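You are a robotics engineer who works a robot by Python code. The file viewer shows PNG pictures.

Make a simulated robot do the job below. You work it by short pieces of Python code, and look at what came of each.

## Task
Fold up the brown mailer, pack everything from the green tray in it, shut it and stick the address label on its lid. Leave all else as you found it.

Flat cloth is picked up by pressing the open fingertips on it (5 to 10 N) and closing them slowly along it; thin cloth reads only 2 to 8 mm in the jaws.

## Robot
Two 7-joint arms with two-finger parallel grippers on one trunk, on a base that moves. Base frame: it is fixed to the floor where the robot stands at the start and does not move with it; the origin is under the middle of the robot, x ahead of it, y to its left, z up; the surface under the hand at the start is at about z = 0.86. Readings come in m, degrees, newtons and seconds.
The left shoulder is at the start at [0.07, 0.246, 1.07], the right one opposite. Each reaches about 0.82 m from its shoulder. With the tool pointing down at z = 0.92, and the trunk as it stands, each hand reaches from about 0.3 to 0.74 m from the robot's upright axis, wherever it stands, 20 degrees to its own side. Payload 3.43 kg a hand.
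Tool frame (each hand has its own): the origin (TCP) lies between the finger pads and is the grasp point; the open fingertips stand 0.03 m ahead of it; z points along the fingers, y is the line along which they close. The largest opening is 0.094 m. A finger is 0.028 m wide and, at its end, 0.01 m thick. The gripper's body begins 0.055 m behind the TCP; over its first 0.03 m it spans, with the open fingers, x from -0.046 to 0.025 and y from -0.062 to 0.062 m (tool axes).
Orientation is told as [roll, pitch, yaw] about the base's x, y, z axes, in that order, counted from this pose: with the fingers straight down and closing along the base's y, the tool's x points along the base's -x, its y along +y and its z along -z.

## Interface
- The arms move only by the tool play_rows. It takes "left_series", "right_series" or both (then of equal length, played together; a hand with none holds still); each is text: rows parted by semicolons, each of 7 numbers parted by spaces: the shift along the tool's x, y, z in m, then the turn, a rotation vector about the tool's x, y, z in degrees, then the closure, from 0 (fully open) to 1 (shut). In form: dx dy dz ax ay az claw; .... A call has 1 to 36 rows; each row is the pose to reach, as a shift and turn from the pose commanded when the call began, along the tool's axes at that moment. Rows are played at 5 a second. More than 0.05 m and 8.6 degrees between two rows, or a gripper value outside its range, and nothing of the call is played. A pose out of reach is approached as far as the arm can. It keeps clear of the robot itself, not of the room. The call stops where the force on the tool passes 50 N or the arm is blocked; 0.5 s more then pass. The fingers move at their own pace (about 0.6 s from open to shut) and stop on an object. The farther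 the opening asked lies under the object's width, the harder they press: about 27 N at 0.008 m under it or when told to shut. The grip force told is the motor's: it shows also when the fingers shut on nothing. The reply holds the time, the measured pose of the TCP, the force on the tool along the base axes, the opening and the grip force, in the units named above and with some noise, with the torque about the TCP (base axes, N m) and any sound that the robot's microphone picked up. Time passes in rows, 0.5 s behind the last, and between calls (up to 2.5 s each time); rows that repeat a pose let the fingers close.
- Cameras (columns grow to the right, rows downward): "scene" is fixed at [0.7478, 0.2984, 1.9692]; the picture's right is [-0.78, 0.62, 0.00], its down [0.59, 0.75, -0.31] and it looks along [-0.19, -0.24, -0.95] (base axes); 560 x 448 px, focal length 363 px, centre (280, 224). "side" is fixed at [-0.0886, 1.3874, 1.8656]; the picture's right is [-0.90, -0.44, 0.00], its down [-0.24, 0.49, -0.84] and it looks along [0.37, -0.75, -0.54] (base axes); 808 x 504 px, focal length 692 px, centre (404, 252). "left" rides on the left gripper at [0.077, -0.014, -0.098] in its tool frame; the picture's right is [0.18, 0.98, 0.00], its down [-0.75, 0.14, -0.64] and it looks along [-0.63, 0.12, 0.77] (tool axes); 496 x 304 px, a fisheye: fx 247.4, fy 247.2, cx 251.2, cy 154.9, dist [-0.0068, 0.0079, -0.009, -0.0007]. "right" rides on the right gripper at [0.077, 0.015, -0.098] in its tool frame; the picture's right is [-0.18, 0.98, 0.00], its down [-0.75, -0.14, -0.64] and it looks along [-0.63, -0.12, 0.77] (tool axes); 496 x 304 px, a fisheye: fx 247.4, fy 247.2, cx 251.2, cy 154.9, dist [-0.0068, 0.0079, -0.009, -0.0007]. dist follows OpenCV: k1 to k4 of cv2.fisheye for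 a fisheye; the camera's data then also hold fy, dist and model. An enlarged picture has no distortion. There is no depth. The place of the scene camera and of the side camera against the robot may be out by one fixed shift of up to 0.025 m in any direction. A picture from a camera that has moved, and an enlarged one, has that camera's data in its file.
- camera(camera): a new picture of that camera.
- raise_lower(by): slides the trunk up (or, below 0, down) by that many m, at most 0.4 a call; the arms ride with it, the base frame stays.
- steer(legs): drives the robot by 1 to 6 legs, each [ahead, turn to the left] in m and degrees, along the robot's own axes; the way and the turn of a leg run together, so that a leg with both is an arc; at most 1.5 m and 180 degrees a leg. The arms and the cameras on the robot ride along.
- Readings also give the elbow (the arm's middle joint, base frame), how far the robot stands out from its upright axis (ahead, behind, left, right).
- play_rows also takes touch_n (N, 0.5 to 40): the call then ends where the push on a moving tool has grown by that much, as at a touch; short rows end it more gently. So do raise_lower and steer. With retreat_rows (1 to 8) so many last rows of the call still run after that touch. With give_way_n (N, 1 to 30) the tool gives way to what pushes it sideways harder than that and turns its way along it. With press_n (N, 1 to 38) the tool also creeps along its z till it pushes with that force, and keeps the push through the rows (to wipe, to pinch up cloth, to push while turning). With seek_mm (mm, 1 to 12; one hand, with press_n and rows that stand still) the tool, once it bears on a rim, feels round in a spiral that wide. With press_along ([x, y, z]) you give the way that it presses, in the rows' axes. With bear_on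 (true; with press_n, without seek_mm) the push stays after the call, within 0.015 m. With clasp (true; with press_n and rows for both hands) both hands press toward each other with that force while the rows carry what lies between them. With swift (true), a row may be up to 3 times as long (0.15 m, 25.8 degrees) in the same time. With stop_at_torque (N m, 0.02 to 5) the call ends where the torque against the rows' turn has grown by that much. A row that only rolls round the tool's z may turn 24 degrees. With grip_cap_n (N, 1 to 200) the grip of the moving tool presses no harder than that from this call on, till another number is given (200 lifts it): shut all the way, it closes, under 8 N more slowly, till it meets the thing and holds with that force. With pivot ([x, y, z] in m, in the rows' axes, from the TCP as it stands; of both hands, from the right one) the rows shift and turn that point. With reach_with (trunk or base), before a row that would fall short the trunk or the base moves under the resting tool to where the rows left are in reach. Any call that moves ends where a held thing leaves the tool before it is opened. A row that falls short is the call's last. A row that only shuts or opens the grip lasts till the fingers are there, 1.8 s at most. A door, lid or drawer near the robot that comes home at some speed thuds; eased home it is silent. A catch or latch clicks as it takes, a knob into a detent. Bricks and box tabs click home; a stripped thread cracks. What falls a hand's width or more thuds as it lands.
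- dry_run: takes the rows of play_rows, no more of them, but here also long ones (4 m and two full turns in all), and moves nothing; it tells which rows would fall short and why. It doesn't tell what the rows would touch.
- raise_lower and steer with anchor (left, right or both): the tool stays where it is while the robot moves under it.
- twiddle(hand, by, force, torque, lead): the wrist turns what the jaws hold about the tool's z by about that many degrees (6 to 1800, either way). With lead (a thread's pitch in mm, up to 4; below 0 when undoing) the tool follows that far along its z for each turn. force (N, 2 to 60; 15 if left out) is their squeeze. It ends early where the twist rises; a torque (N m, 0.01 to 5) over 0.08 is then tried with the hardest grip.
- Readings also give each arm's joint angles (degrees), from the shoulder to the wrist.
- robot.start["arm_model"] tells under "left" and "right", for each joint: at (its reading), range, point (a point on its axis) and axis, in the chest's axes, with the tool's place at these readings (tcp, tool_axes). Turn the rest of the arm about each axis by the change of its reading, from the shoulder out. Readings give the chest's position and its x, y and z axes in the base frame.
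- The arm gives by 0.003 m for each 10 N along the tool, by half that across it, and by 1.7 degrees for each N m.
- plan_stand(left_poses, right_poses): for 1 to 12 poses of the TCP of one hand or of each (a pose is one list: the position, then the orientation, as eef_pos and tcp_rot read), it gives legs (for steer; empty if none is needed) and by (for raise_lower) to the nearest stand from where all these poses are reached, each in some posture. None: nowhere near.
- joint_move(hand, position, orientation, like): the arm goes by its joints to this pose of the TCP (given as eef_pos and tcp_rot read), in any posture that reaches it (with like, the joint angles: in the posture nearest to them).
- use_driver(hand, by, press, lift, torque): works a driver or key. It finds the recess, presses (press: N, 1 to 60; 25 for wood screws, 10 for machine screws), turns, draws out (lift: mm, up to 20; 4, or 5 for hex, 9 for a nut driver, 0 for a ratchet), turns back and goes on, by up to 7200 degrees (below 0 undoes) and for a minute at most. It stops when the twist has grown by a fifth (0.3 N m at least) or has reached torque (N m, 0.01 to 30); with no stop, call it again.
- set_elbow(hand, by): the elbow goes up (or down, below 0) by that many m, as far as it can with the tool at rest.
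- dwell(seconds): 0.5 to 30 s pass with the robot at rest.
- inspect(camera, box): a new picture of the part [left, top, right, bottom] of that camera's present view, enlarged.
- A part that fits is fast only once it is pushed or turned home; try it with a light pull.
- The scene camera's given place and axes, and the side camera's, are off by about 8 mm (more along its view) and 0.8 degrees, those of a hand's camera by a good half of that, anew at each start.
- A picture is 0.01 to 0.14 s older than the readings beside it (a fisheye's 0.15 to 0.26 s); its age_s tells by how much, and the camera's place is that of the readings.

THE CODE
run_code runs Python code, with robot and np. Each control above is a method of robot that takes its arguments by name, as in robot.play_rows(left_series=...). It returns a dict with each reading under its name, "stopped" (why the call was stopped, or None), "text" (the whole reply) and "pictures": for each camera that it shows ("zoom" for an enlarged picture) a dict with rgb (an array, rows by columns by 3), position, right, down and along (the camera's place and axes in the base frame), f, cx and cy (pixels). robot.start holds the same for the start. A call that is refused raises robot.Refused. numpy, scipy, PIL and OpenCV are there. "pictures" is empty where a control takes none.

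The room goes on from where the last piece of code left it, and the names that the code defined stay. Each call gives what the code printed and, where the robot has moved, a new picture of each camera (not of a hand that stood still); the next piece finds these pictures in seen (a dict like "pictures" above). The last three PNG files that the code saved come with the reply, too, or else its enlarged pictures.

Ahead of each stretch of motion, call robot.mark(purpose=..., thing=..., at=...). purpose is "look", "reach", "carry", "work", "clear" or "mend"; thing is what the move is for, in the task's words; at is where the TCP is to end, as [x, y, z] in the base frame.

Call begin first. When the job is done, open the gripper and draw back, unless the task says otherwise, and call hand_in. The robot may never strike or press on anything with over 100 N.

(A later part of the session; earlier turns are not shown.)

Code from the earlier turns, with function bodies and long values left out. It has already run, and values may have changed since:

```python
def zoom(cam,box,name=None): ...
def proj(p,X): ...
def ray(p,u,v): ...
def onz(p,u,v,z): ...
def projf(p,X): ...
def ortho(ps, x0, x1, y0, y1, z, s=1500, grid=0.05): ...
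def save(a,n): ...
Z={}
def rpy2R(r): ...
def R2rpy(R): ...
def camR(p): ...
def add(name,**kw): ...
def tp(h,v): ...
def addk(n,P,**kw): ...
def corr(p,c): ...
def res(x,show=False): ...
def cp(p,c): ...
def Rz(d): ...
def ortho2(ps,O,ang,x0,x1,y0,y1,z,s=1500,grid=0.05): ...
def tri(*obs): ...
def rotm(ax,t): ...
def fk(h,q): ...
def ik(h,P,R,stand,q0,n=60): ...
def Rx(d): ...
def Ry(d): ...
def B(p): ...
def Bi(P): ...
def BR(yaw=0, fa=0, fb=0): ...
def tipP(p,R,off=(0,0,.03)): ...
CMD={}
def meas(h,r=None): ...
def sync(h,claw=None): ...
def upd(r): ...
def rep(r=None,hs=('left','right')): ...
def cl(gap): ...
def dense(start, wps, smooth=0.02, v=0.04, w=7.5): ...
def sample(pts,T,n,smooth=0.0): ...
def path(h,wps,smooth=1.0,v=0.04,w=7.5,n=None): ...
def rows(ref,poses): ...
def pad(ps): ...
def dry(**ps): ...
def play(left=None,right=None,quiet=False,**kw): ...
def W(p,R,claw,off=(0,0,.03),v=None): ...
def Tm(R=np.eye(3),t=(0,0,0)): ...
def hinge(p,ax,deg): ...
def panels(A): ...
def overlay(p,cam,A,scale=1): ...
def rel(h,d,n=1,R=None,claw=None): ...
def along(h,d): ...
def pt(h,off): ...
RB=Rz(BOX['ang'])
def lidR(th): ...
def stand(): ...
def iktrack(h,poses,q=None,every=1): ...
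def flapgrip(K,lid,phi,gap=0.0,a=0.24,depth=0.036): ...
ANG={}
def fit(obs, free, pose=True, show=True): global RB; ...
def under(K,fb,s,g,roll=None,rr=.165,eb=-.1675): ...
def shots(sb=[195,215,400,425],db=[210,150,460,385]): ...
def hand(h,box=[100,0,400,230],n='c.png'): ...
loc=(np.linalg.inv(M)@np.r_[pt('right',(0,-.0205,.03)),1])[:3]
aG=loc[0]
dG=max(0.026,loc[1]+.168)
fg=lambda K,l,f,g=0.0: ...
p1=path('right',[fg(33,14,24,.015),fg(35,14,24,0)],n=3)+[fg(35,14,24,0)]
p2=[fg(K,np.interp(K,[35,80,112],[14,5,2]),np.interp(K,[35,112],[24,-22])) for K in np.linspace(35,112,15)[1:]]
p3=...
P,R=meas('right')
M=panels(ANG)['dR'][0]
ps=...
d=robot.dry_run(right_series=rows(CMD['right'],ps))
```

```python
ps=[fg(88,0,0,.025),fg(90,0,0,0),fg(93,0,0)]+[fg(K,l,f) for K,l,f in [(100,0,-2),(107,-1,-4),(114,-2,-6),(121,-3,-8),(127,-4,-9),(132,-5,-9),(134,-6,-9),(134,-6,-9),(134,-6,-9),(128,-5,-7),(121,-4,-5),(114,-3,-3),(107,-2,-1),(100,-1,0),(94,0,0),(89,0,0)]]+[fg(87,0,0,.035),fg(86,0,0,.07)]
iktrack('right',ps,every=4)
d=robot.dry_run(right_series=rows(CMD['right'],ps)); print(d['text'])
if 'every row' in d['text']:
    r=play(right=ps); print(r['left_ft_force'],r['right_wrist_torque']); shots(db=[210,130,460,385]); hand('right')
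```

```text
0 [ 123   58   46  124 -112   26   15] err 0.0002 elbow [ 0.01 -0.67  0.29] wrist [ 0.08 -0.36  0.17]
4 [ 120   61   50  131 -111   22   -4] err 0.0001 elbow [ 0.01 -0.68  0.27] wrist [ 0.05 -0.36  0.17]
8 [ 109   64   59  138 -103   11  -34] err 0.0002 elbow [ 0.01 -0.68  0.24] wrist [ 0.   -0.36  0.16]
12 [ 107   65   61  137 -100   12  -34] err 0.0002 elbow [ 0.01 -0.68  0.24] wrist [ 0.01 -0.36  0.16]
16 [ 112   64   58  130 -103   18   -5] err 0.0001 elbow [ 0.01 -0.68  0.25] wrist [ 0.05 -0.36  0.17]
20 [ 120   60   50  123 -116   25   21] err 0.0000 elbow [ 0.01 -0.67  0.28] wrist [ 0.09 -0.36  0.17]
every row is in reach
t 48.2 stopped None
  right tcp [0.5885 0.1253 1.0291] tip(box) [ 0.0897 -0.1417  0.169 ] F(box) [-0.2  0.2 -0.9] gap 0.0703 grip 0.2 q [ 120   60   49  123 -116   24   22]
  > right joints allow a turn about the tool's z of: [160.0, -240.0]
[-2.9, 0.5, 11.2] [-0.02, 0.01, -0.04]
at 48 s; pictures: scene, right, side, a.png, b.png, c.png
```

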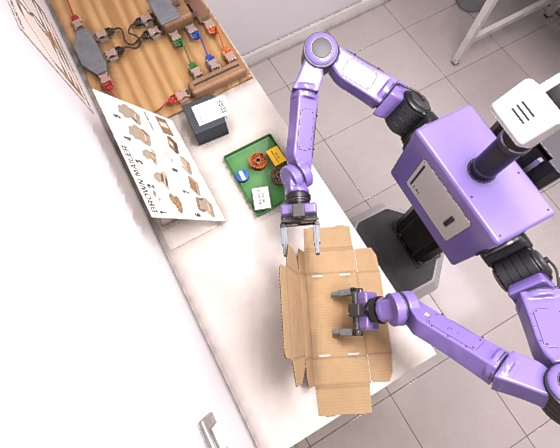

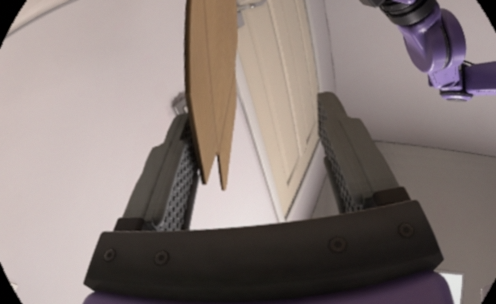

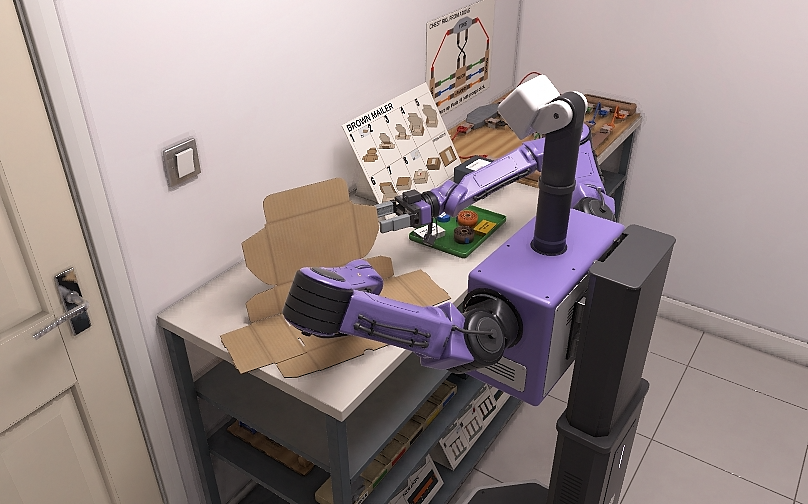

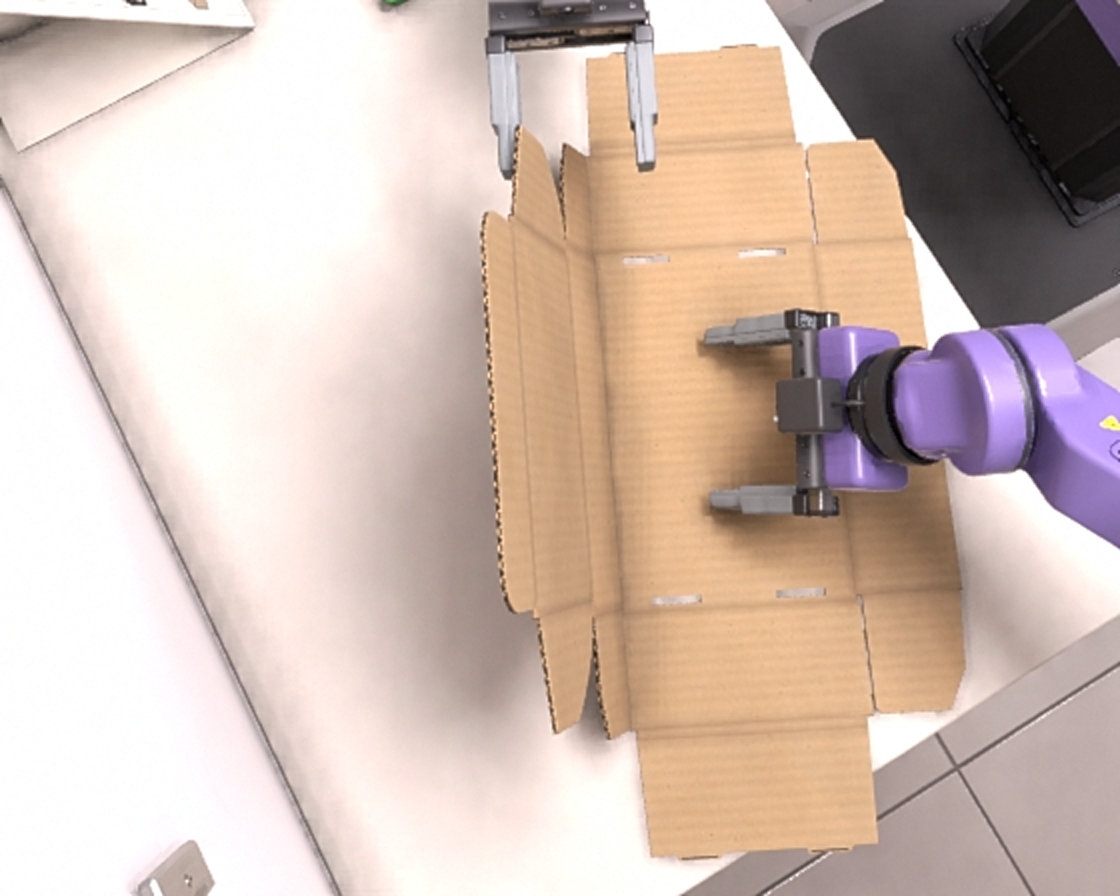

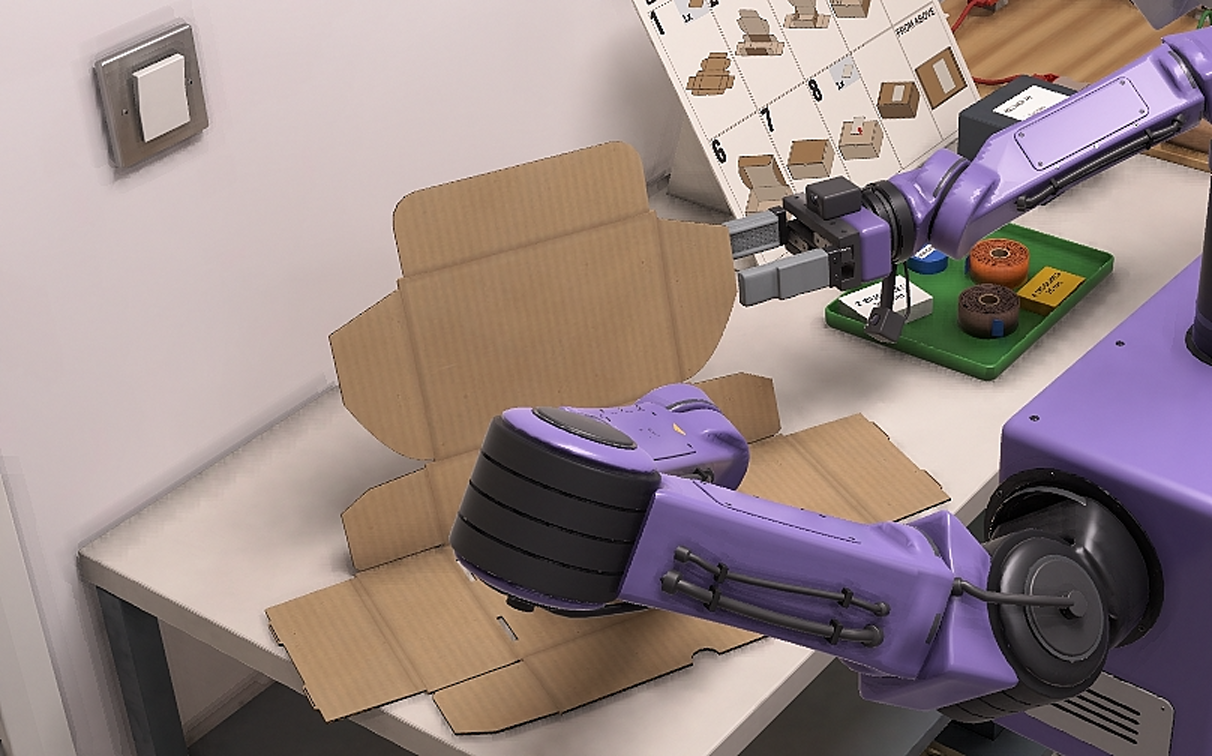

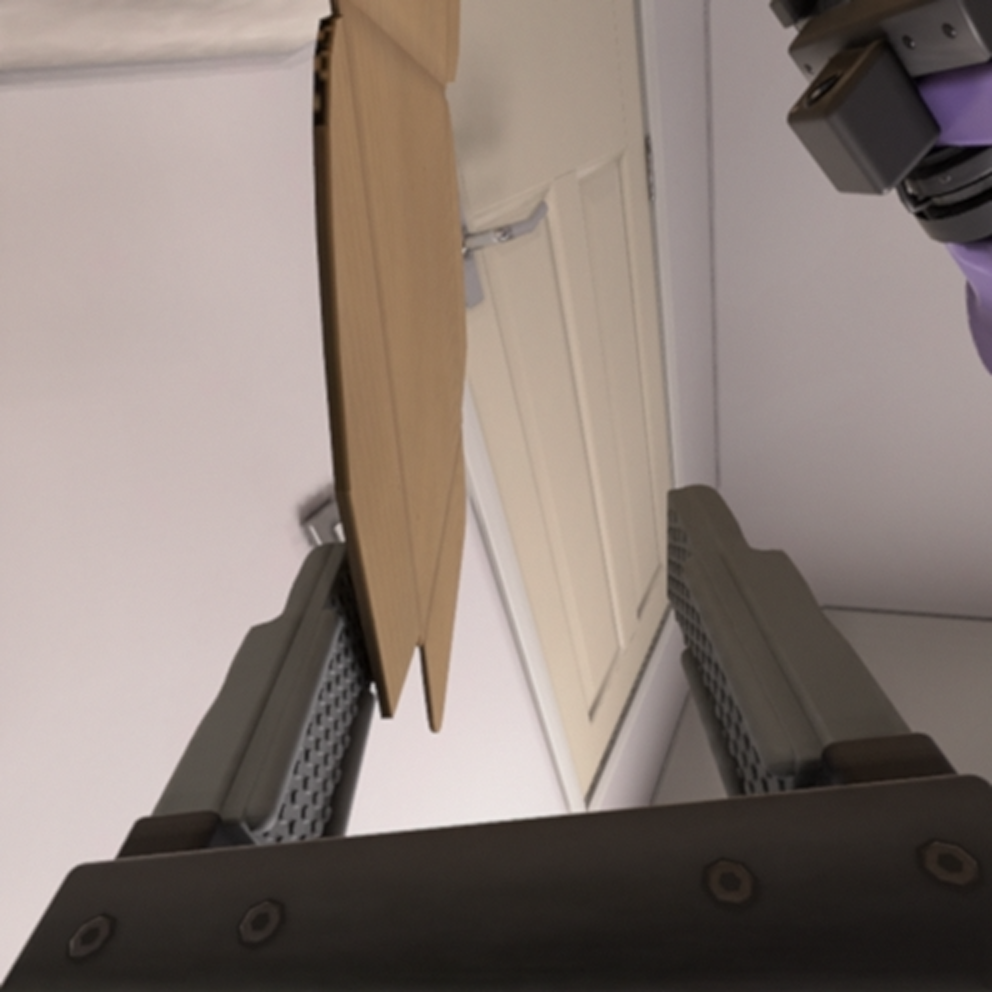

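```python
ps=[fg(K,0,0,.094) for K in (81,75,69,63)]
robot.mark(purpose='look',thing='brown mailer (rest angle of the back wall)',at=list(ps[-1][0]))
r=play(right=ps); shots(db=[210,130,460,385]); hand('right')
```

```text
t 49.6 stopped None
  right tcp [0.6442 0.0897 1.013 ] tip(box) [ 0.1555 -0.1396  0.153 ] F(box) [ 1.4 -0.   0.1] gap 0.0941 grip 0.0 q [ 124   50   39  108 -125   40   51]
  > right joints allow a turn about the tool's z of: [140.0, -250.0]
at 50 s; pictures: scene, right, side, a.png, b.png, c.png
```

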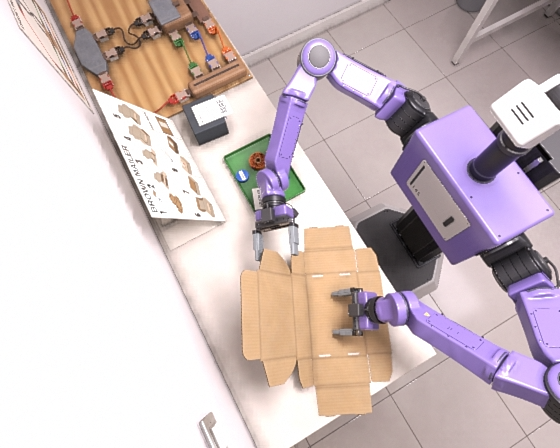

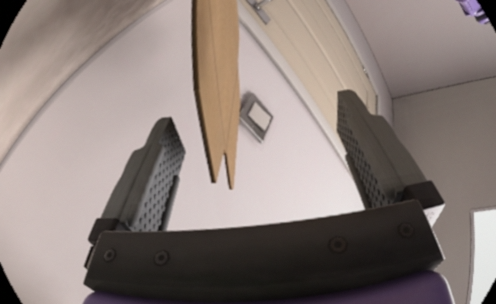

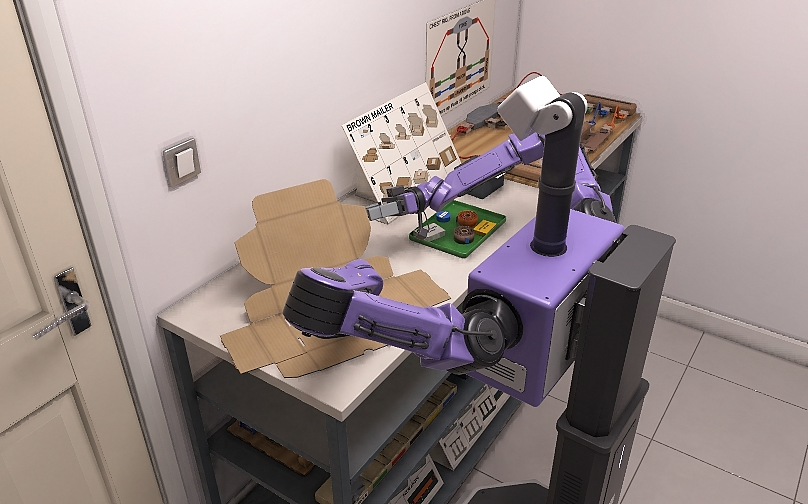

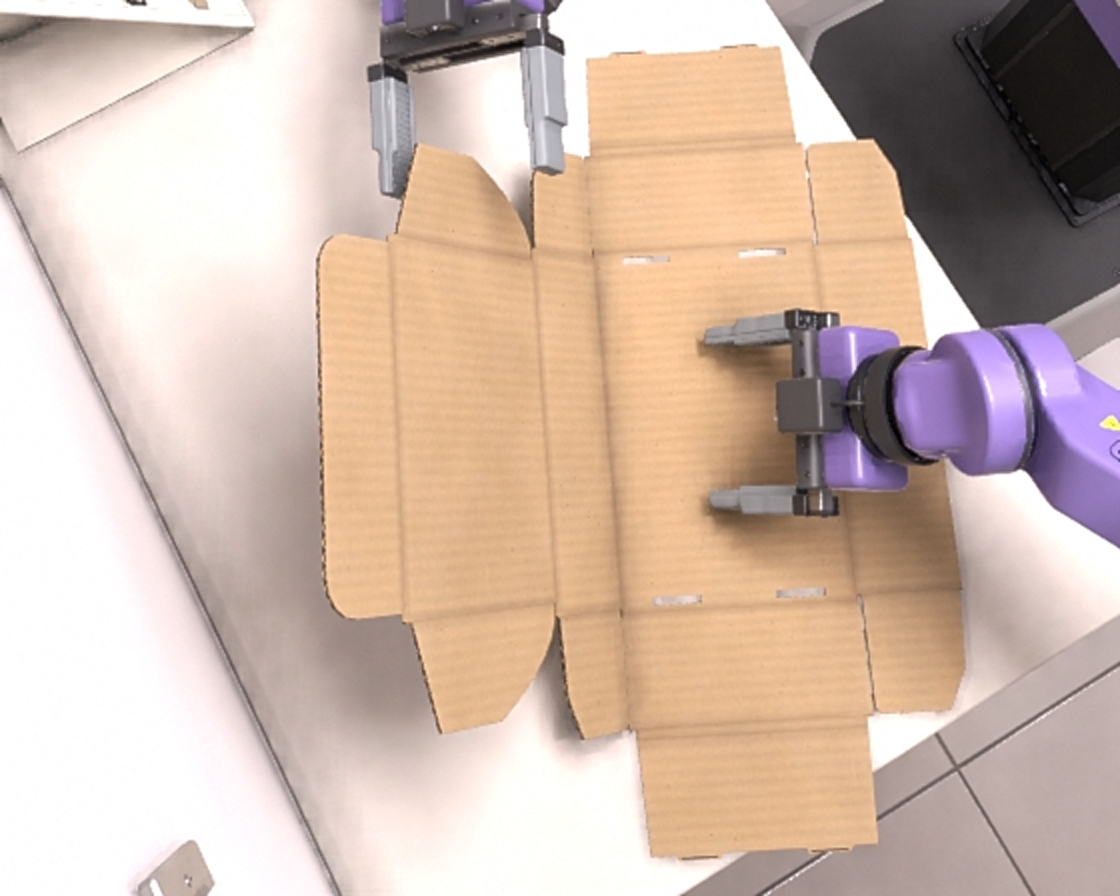

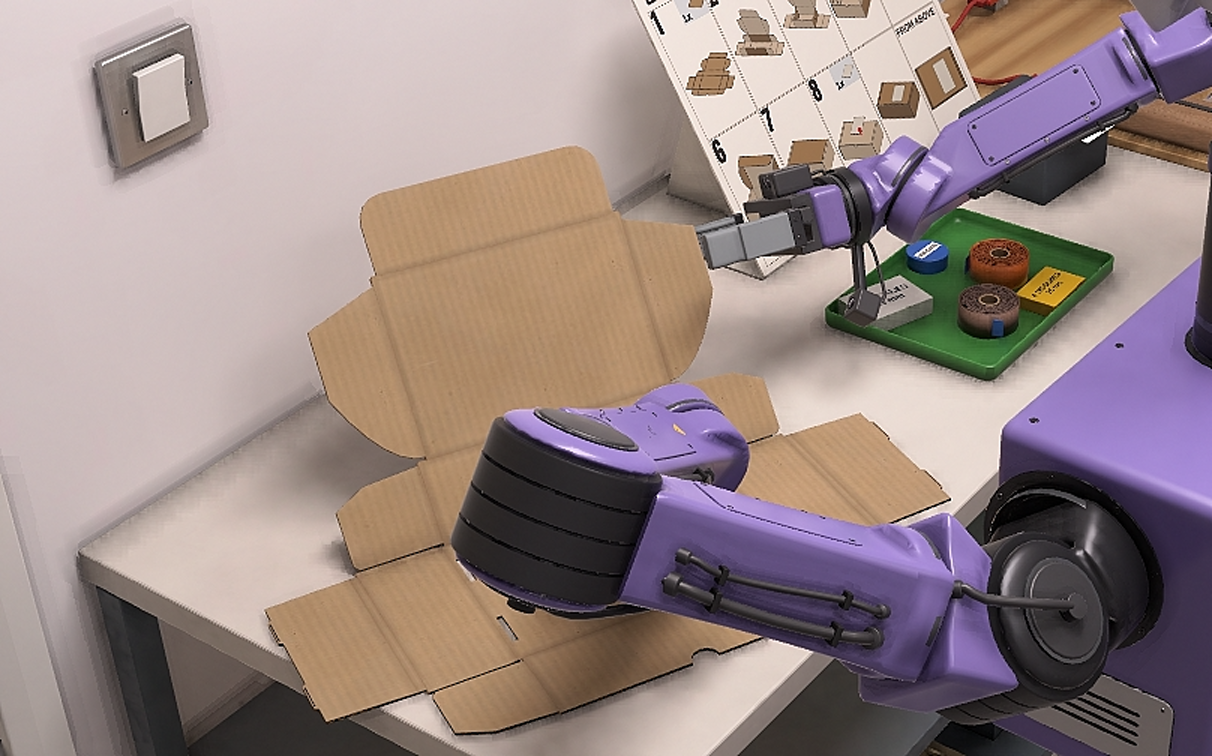

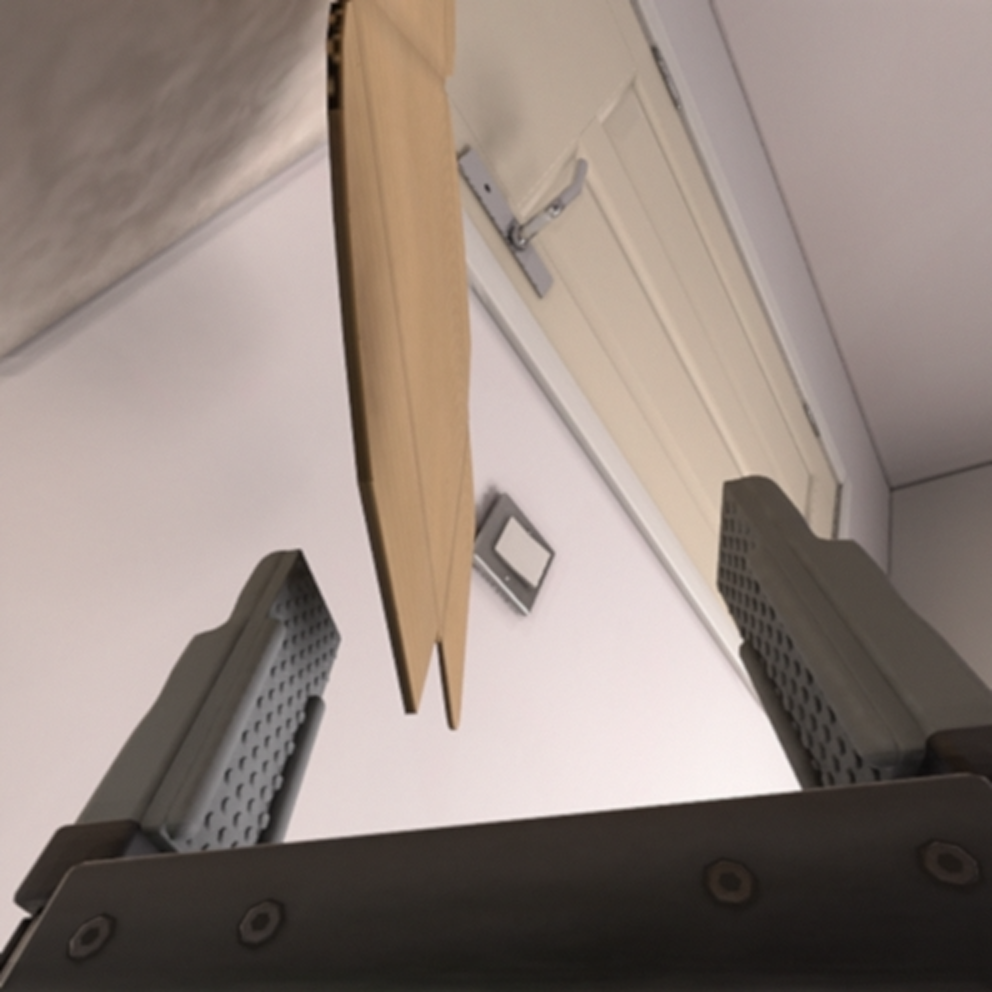

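```python
ANG.update(K=57,lid=-2,dR=0,dL=0)
fit([(Z['a'],'scene',2,[('IR',-.071,-.262,779,46),('IR',.071,-.262,587,59),('IL',.071,.262,650,857),('IL',-.071,.262,877,843),('base',-.078,.117,859,596),('F',-.146,.116,961,589),('F',-.146,-.116,912,237),
 ('lid',.296,.108,402,622),('lid',.296,-.108,388,236),('dL',.269,.168,440,733),('dL',.212,.168,504,720),('K',.146,.115,557,618),('K',.146,-.115,532,250),('eKL',.128,.188,582,738),('dR',.269,-.168,416,144),('dR',.212,-.168,472,156)]),
 (Z['b'],'side',1.5,[('IL',.071,.262,265,609),('IL',-.071,.262,326,719),('IR',.071,-.262,861,413),('lid',.296,.108,370,278),('lid',.296,-.108,620,213),('dL',.269,.168,308,333),('dL',.212,.168,327,395),('eKL',.128,.188,337,513),('eKR',.128,-.188,763,377),('dR',.269,-.168,693,226)])],['K','lid','dR','dL','eKL','eKR'])
```

```text
O [0.6097 0.3186 0.86  ] ang -34.35 {'K': np.float64(49.8), 'lid': np.float64(4.6), 'dR': np.float64(2.6), 'dL': np.float64(2.7), 'eKL': np.float64(-0.5), 'eKR': np.float64(0.6)}
res mm [2.2 1.5 1.  0.2 0.6 0.7 0.8 0.6 1.2 1.4 1.2 1.8 0.8 0.6 1.3 0.2 0.5 2.3 1.  0.2 2.2 2.  4.9 1.3 0.1 1.8]
at 50 s; pictures: none, as the robot has not moved
```

```python
def Rdir(z,xh):
    z=np.array(z,float);z/=np.linalg.norm(z);x=np.array(xh,float);x=x-z*(x@z);x/=np.linalg.norm(x)
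    return RB@np.stack([x,np.cross(z,x),z],1)
def fist(chi,r=.135,b=-.10):
    t=np.radians(chi); el=np.radians(np.interp(chi,[38,60,90,135,175],[6,8,18,38,52])); yw=np.interp(chi,[38,90,135,175],[.27,.30,.2,.05])
    return W((.077+r*np.cos(t),b,.0015+r*np.sin(t)),Rdir((-yw*np.cos(el),np.cos(el),-np.sin(el)),(-1,0,0)),1)
P,R,c=CMD['right']
pr=path('right',[(P+RB@[0,-.045,0],R,0.2),fist(44,.15,-.20),fist(39,.14,-.17),fist(39,.137,-.10)],smooth=.7)
RLs=BR(-90,0,-12); offLs=(.014,0,.03)
P,R,c=CMD['left']
pl=path('left',[(P+[0,0,.03],R,0),W((0,.21,.04),RLs,0,offLs),W((0,.21,.008),RLs,0,offLs,v=.02)],w=8)
print(len(pl),len(pr)); iktrack('left',pl,every=4)
sw=[fist(x) for x in np.linspace(39,168,21)[1:]]
iktrack('right',pr+sw,every=4); d=dry(left=pl,right=pr+sw)
```

```text
14 13
0 [146  48  32 134 -98 -37  67] err 0.0000 elbow [-0.38  0.18  0.36] wrist [-0.13  0.02  0.21]
4 [140  58  37 118 -54 -50  -5] err 0.0000 elbow [-0.41  0.2   0.32] wrist [-0.09  0.12  0.23]
8 [129  55  45  96 -32 -77 -43] err 0.0000 elbow [-0.37  0.21  0.31] wrist [-0.04  0.2   0.25]
12 [121  47  49  78 -25 -94 -67] err 0.0000 elbow [-0.33  0.2   0.3 ] wrist [-0.    0.24  0.24]
13 [119  47  49  78 -27 -92 -69] err 0.0000 elbow [-0.33  0.2   0.29] wrist [0.   0.24 0.23]
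0 [ 128   55   34  111 -131   41   54] err 0.0001 elbow [ 0.01 -0.66  0.3 ] wrist [ 0.16 -0.39  0.15]
4 [ 133   47   23  105 -139   55   84] err 0.0000 elbow [ 0.01 -0.63  0.33] wrist [ 0.19 -0.41  0.15]
8 [ 130   37   17   94 -144   72  109] err 0.0000 elbow [ 0.03 -0.58  0.34] wrist [ 0.23 -0.41  0.14]
12 [ 117   22   25   80 -136   72  118] err 0.0001 elbow [ 0.05 -0.5   0.31] wrist [ 0.24 -0.31  0.11]
16 [ 129   23   24   94 -132   64  122] err 0.0000 elbow [ 0.02 -0.52  0.36] wrist [ 0.19 -0.31  0.16]
20 [ 142   20   21  108 -128   55  129] err 0.0000 elbow [-0.01 -0.52  0.41] wrist [ 0.14 -0.3   0.2 ]
24 [ 154   13   22  120 -118   42  136] err 0.0000 elbow [-0.07 -0.5   0.45] wrist [ 0.06 -0.29  0.23]
28 [ 159    4   27  127 -106   30  141] err 0.0001 elbow [-0.1  -0.47  0.47] wrist [-0.   -0.27  0.23]
32 [158  -3  33 129 -90  18 137] err 0.0001 elbow [-0.12 -0.43  0.47] wrist [-0.04 -0.24  0.2 ]
dry n 33 every row is in reach
at 50 s; pictures: scene, side
```

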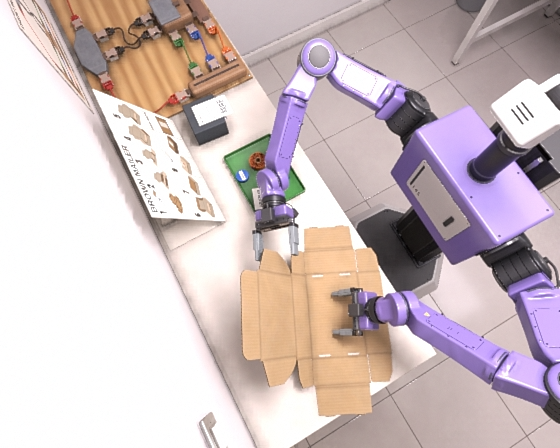

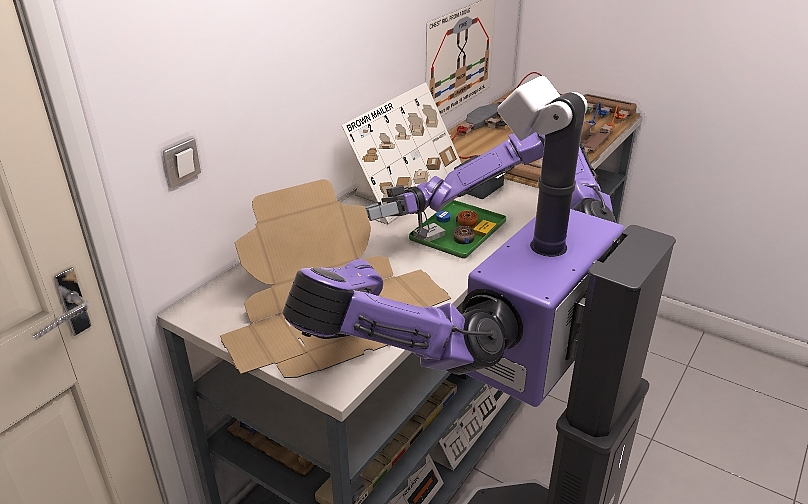

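```python
robot.mark(purpose='reach',thing='brown mailer (behind the lid; hold the side flap)',at=list(pr[-1][0]))
r=play(left=pl,right=pr)
robot.mark(purpose='work',thing='brown mailer (hold it down)',at=list(pl[-1][0]-[0,0,.005]))
r=play(left=rel('left',(0,0,-.004),4),press_n=18,press_along=along('left',(0,0,-1)),bear_on=True)
shots(db=[210,130,460,385])
```

```text
t 53.6 stopped None
  left tcp [0.7224 0.4859 0.8947] tip(box) [-0.0016  0.1956  0.0053] F(box) [-0.7 -0.   2.5] gap 0.094 grip 0.1 q [119  47  48  78 -27 -91 -69]
  right tcp [0.6947 0.1048 0.9523] tip(box) [ 0.183  -0.0998  0.0892] F(box) [-0.2 -0.3  0.3] gap 0.0 grip 20.9 q [ 117   22   25   80 -136   72  119]
  > left joints allow a turn about the tool's z of: [120.0, -290.0]
  > right joints allow a turn about the tool's z of: [70.0, -310.0]
t 54.6 stopped None
  left tcp [0.7232 0.486  0.8933] tip(box) [-0.0007  0.1962  0.0039] F(box) [-0.5  2.2 19.7] gap 0.0935 grip 0.0 q [119  47  47  79 -28 -90 -69]
  > left joints allow a turn about the tool's z of: [110.0, -290.0]
at 55 s; pictures: scene, right, left, side, a.png, b.png
```

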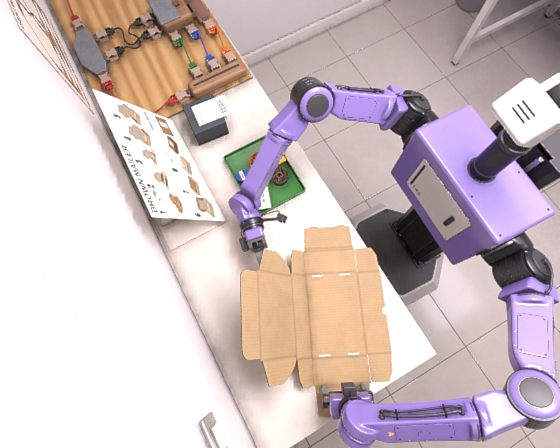

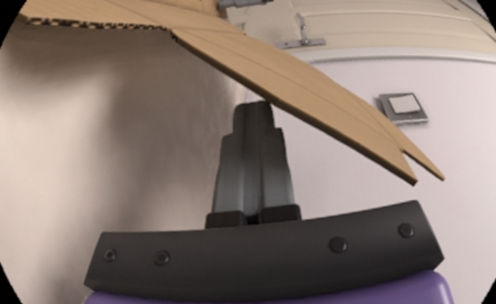

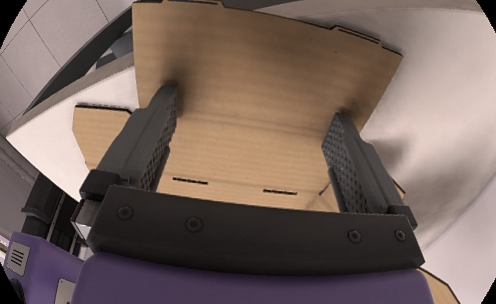

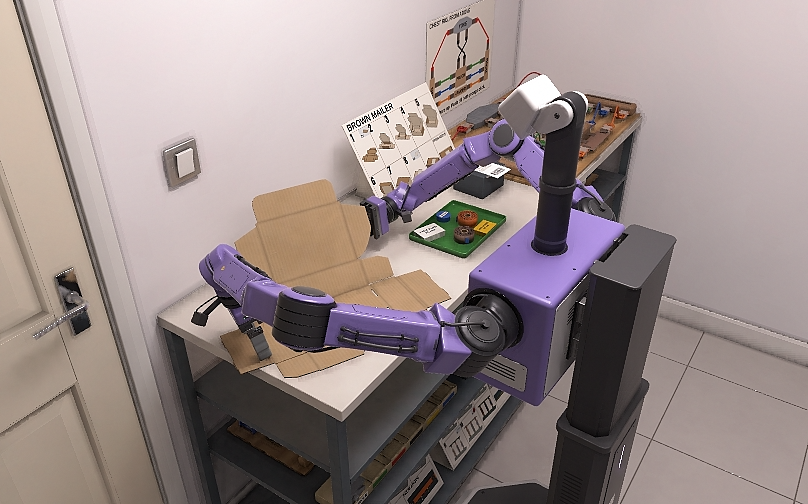

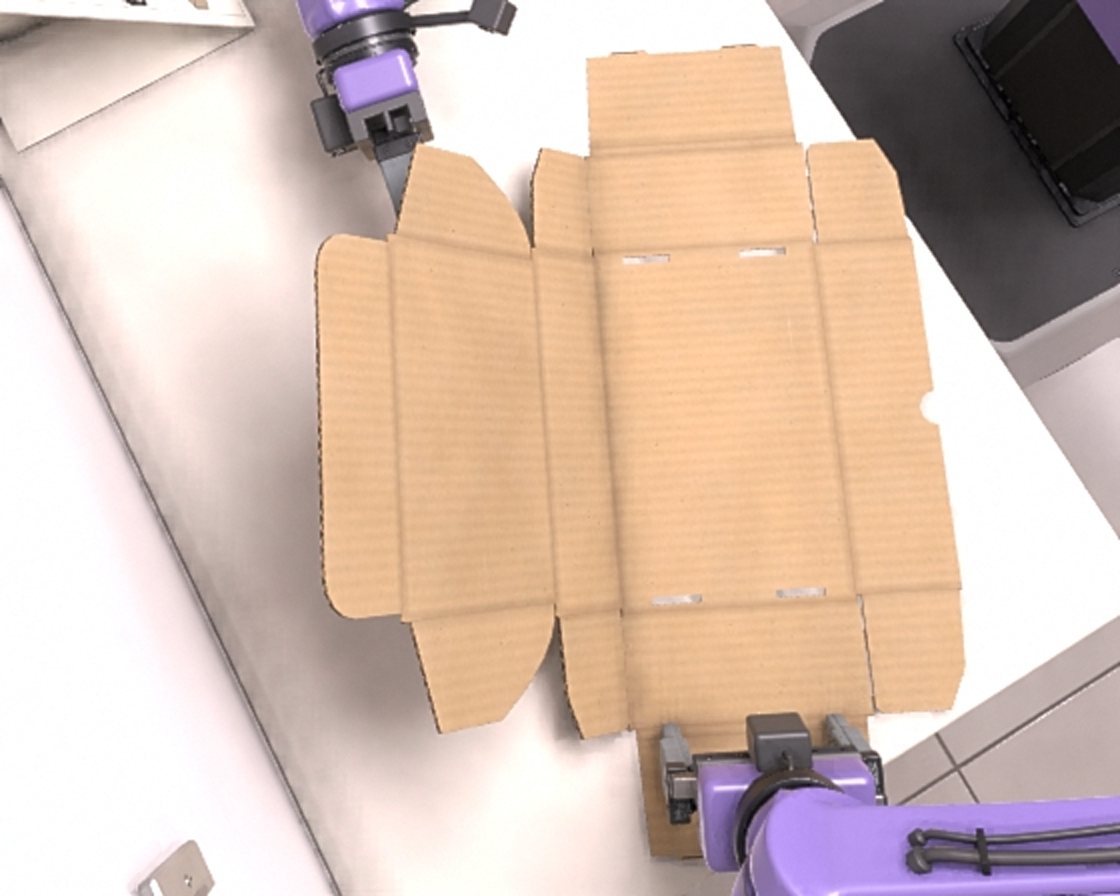

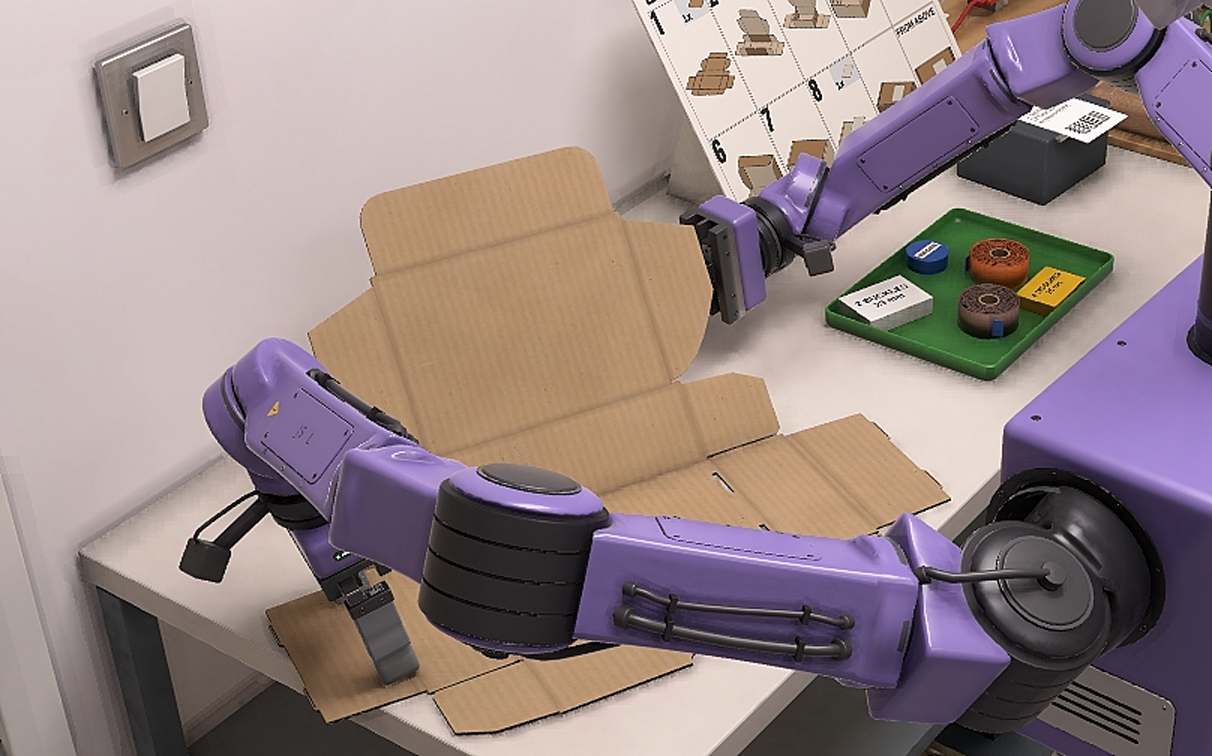

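```python
robot.mark(purpose='mend',thing='brown mailer (hold clear of the ear)',at=list(B((0,.217,.033))))
ps=[W((0,.211,.009),RLs,0,offLs),W((0,.220,.011),RLs,0,offLs),W((0,.224,.007),RLs,0,offLs)]
r=play(left=ps,quiet=True)
r=play(left=rel('left',(0,0,-.003),3),press_n=18,press_along=along('left',(0,0,-1)),bear_on=True)
sw=[fist(x) for x in np.linspace(39,163,20)[1:]]
robot.mark(purpose='work',thing='brown mailer (crease the back wall)',at=list(sw[-1][0]))
r=play(right=sw+[sw[-1]]*2); print(r['left_ft_force']); shots(db=[210,130,460,385]); hand('right')
```

```text
t 56.3 stopped None
  left tcp [0.7301 0.4941 0.8953] tip(box) [0.0004 0.2063 0.006 ] F(box) [-0.6 -3.8 20.6] gap 0.0939 grip 0.0 q [118  47  48  75 -26 -92 -72]
  > left joints allow a turn about the tool's z of: [110.0, -290.0]
t 60.7 stopped None
  right tcp [0.4999 0.2454 0.9263] tip(box) [-0.0512 -0.1024  0.0441] F(box) [ 2.8 -0.2  4.4] gap 0.0 grip 20.8 q [158  -1  32 129 -94  20 140]
  > right joints allow a turn about the tool's z of: [30.0, -360.0]
[-2.8, -2.0, 18.5]
at 61 s; pictures: scene, right, left, side, a.png, b.png, c.png
```

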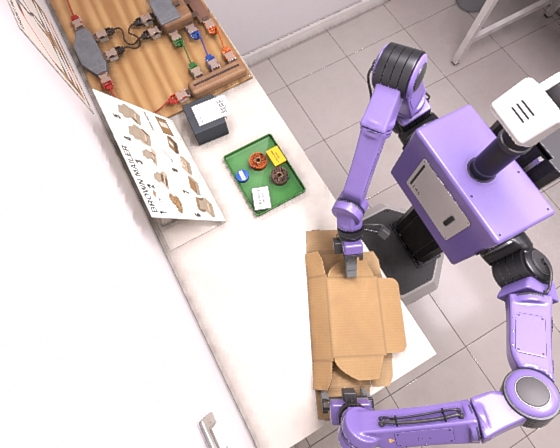

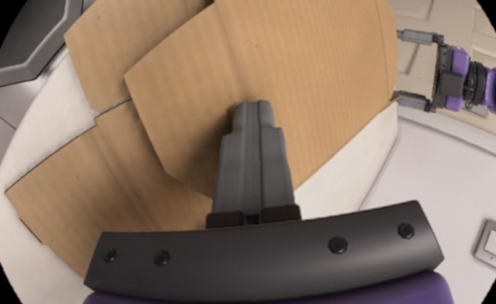

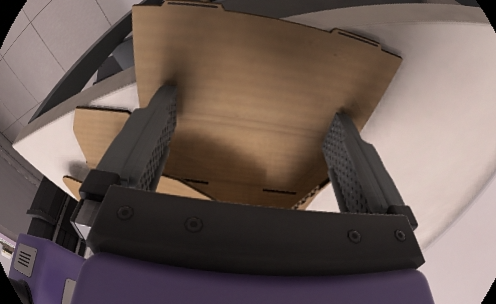

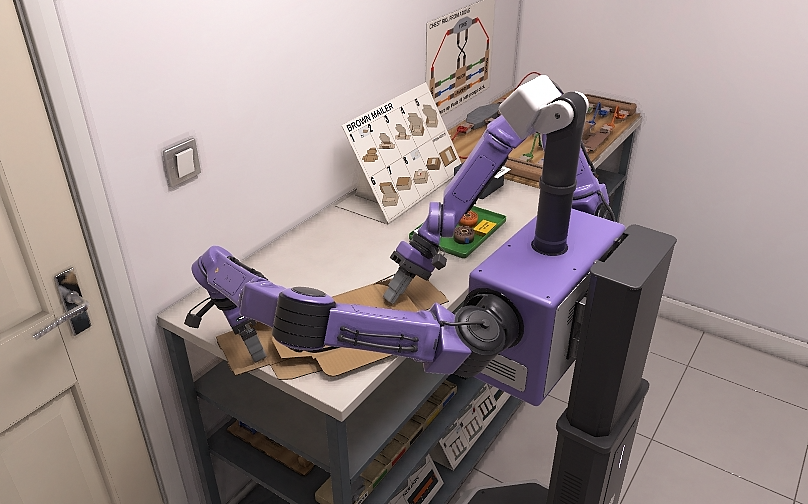

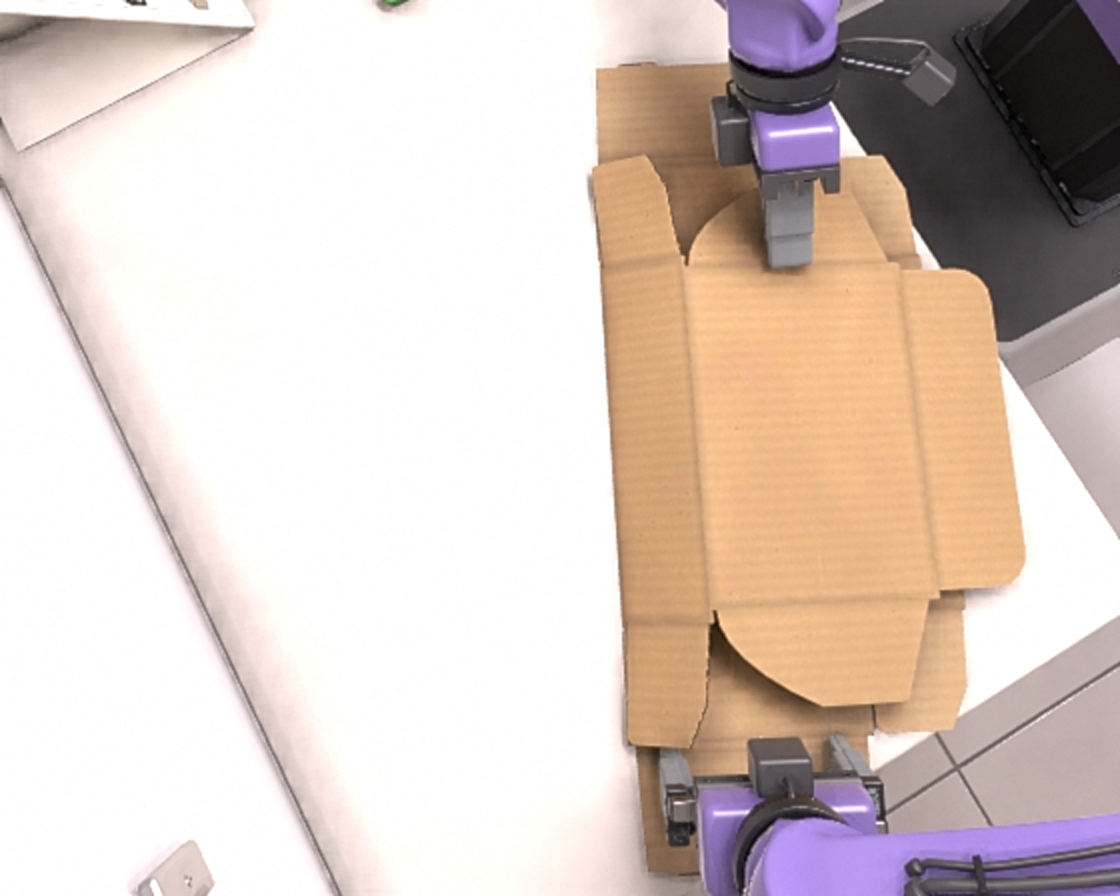

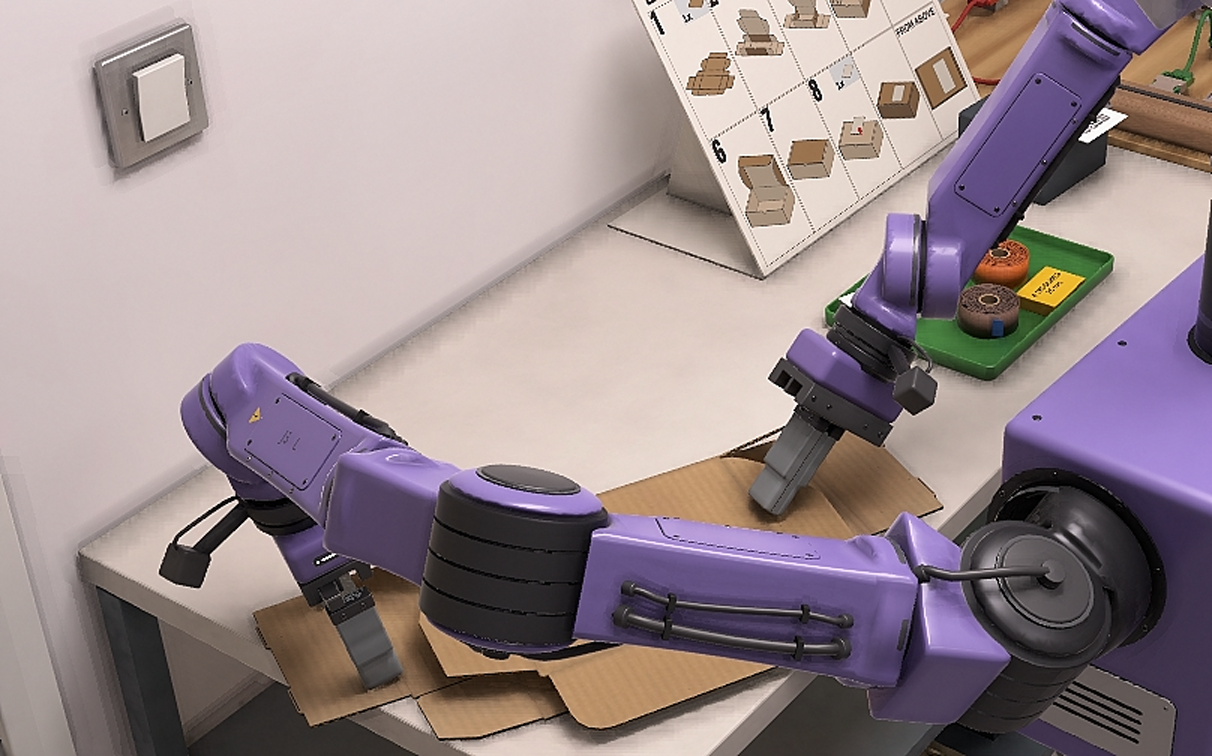

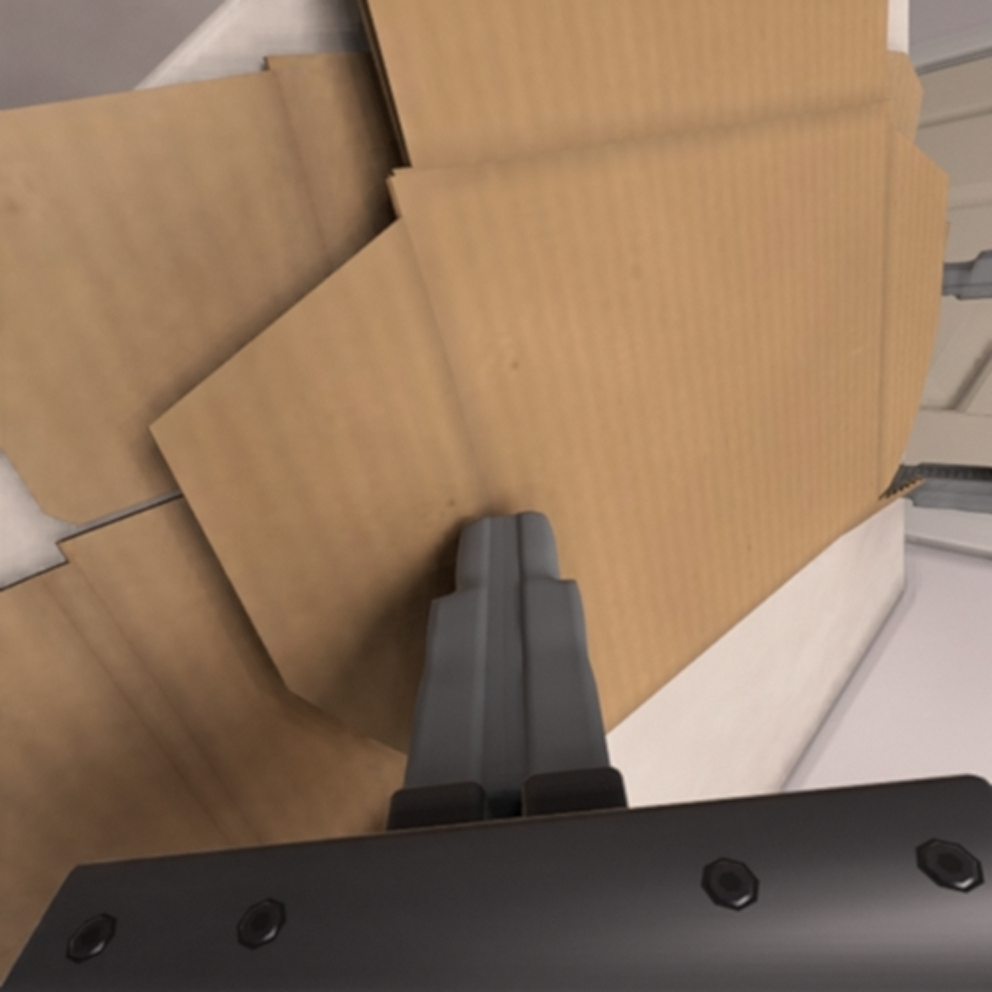

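```python
ANG.update(K=145,lid=25,dR=0,dL=0,T=0)
fit([(Z['a'],'scene',2,[('IR',.071,-.262,597,69),('IL',.071,.262,646,871),('eFL',-.128,.188,955,728),('eFR',-.128,-.188,882,156),
 ('lid',.296,.108,939,596),('lid',.296,-.108,899,262),('dL',.269,.168,909,700),('dL',.212,.168,824,705),('K',.146,.115,713,623),('K',.146,-.115,681,256),('eKL',.128,.188,690,747),('eKR',.128,-.188,646,155)]),
 (Z['b'],'side',1.5,[('IL',.071,.262,254,612),('IL',-.071,.262,309,724),('lid',.296,.108,549,677),('dL',.269,.168,447,674),('eFL',-.128,.188,444,738)]),
 (Z['r'],'right',2,[('dR',.269,-.168,150,428),('dR',.212,-.168,289,689),('lid',.296,-.108,394,170),('F',-.146,-.116,370,52)][:3])],['K','lid','dR','dL'])
print(r['right_ft_force'],r['right_wrist_torque'],pt('right',(0,0,.03)),pt('left',(0,0,.03)))
```

```text
O [0.6135 0.3268 0.86  ] ang -35.18 {'K': np.float64(141.2), 'lid': np.float64(47.3), 'dR': np.float64(6.9), 'dL': np.float64(-3.1), 'eKL': np.float64(-0.5), 'eKR': np.float64(0.6), 'T': 0}
res mm [2.  1.6 2.9 1.8 0.7 1.4 1.7 0.4 2.2 1.8 5.3 5.5 0.7 1.6 5.3 0.9 3.5 2.4 2.2 3.1]
[2.2, -1.8, 4.4] [-0.02, -0.13, -0.02] [-0.0482 -0.1119  0.0441] [-0.0011  0.1981  0.0066]
at 61 s; pictures: none, as the robot has not moved
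```

```python
P,R,c=CMD['right']
ps=[(P+RB@np.array(d),R,c) for d in [(-.003,0,-.005),(-.006,0,-.010),(-.008,0,-.015),(-.010,0,-.020),(-.011,0,-.024),(-.012,0,-.028)]]
r=play(right=ps,touch_n=14)
r=upd(robot.dwell(seconds=2)); rep(r); shots(db=[210,180,460,385]); hand('left',[100,80,400,230])
```

```text
t 62.6 stopped stopped in row 5 (right hand): the force on the tool changed by as much as was asked; the commanded pose now lies on the row's line, as far along as the tool got
  right tcp [0.4938 0.249  0.9172] tip(box) [-0.0548 -0.1123  0.0351] F(box) [ 2.1 -1.2  6.1] gap 0.0 grip 20.9 q [157  -2  33 130 -81  19 127]
  > right joints allow a turn about the tool's z of: [320.0, -270.0]
  > stopped in row 5 (right hand): the force on the tool changed by as much as was asked; the commanded pose now lies on the row's line, as far along as the tool got
t 64.6 stopped None
  left tcp [0.7304 0.4946 0.8959] tip(box) [-0.0011  0.1981  0.0066] F(box) [-1.1 -2.  17. ] gap 0.0939 grip 0.0 q [117  47  48  75 -26 -92 -72]
  right tcp [0.4924 0.2503 0.9174] tip(box) [-0.0568 -0.1121  0.0353] F(box) [ 2.4 -2.   5.7] gap 0.0 grip 21.7 q [157  -2  34 130 -82  18 128]
at 65 s; pictures: scene, right, side, a.png, b.png, c.png
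```

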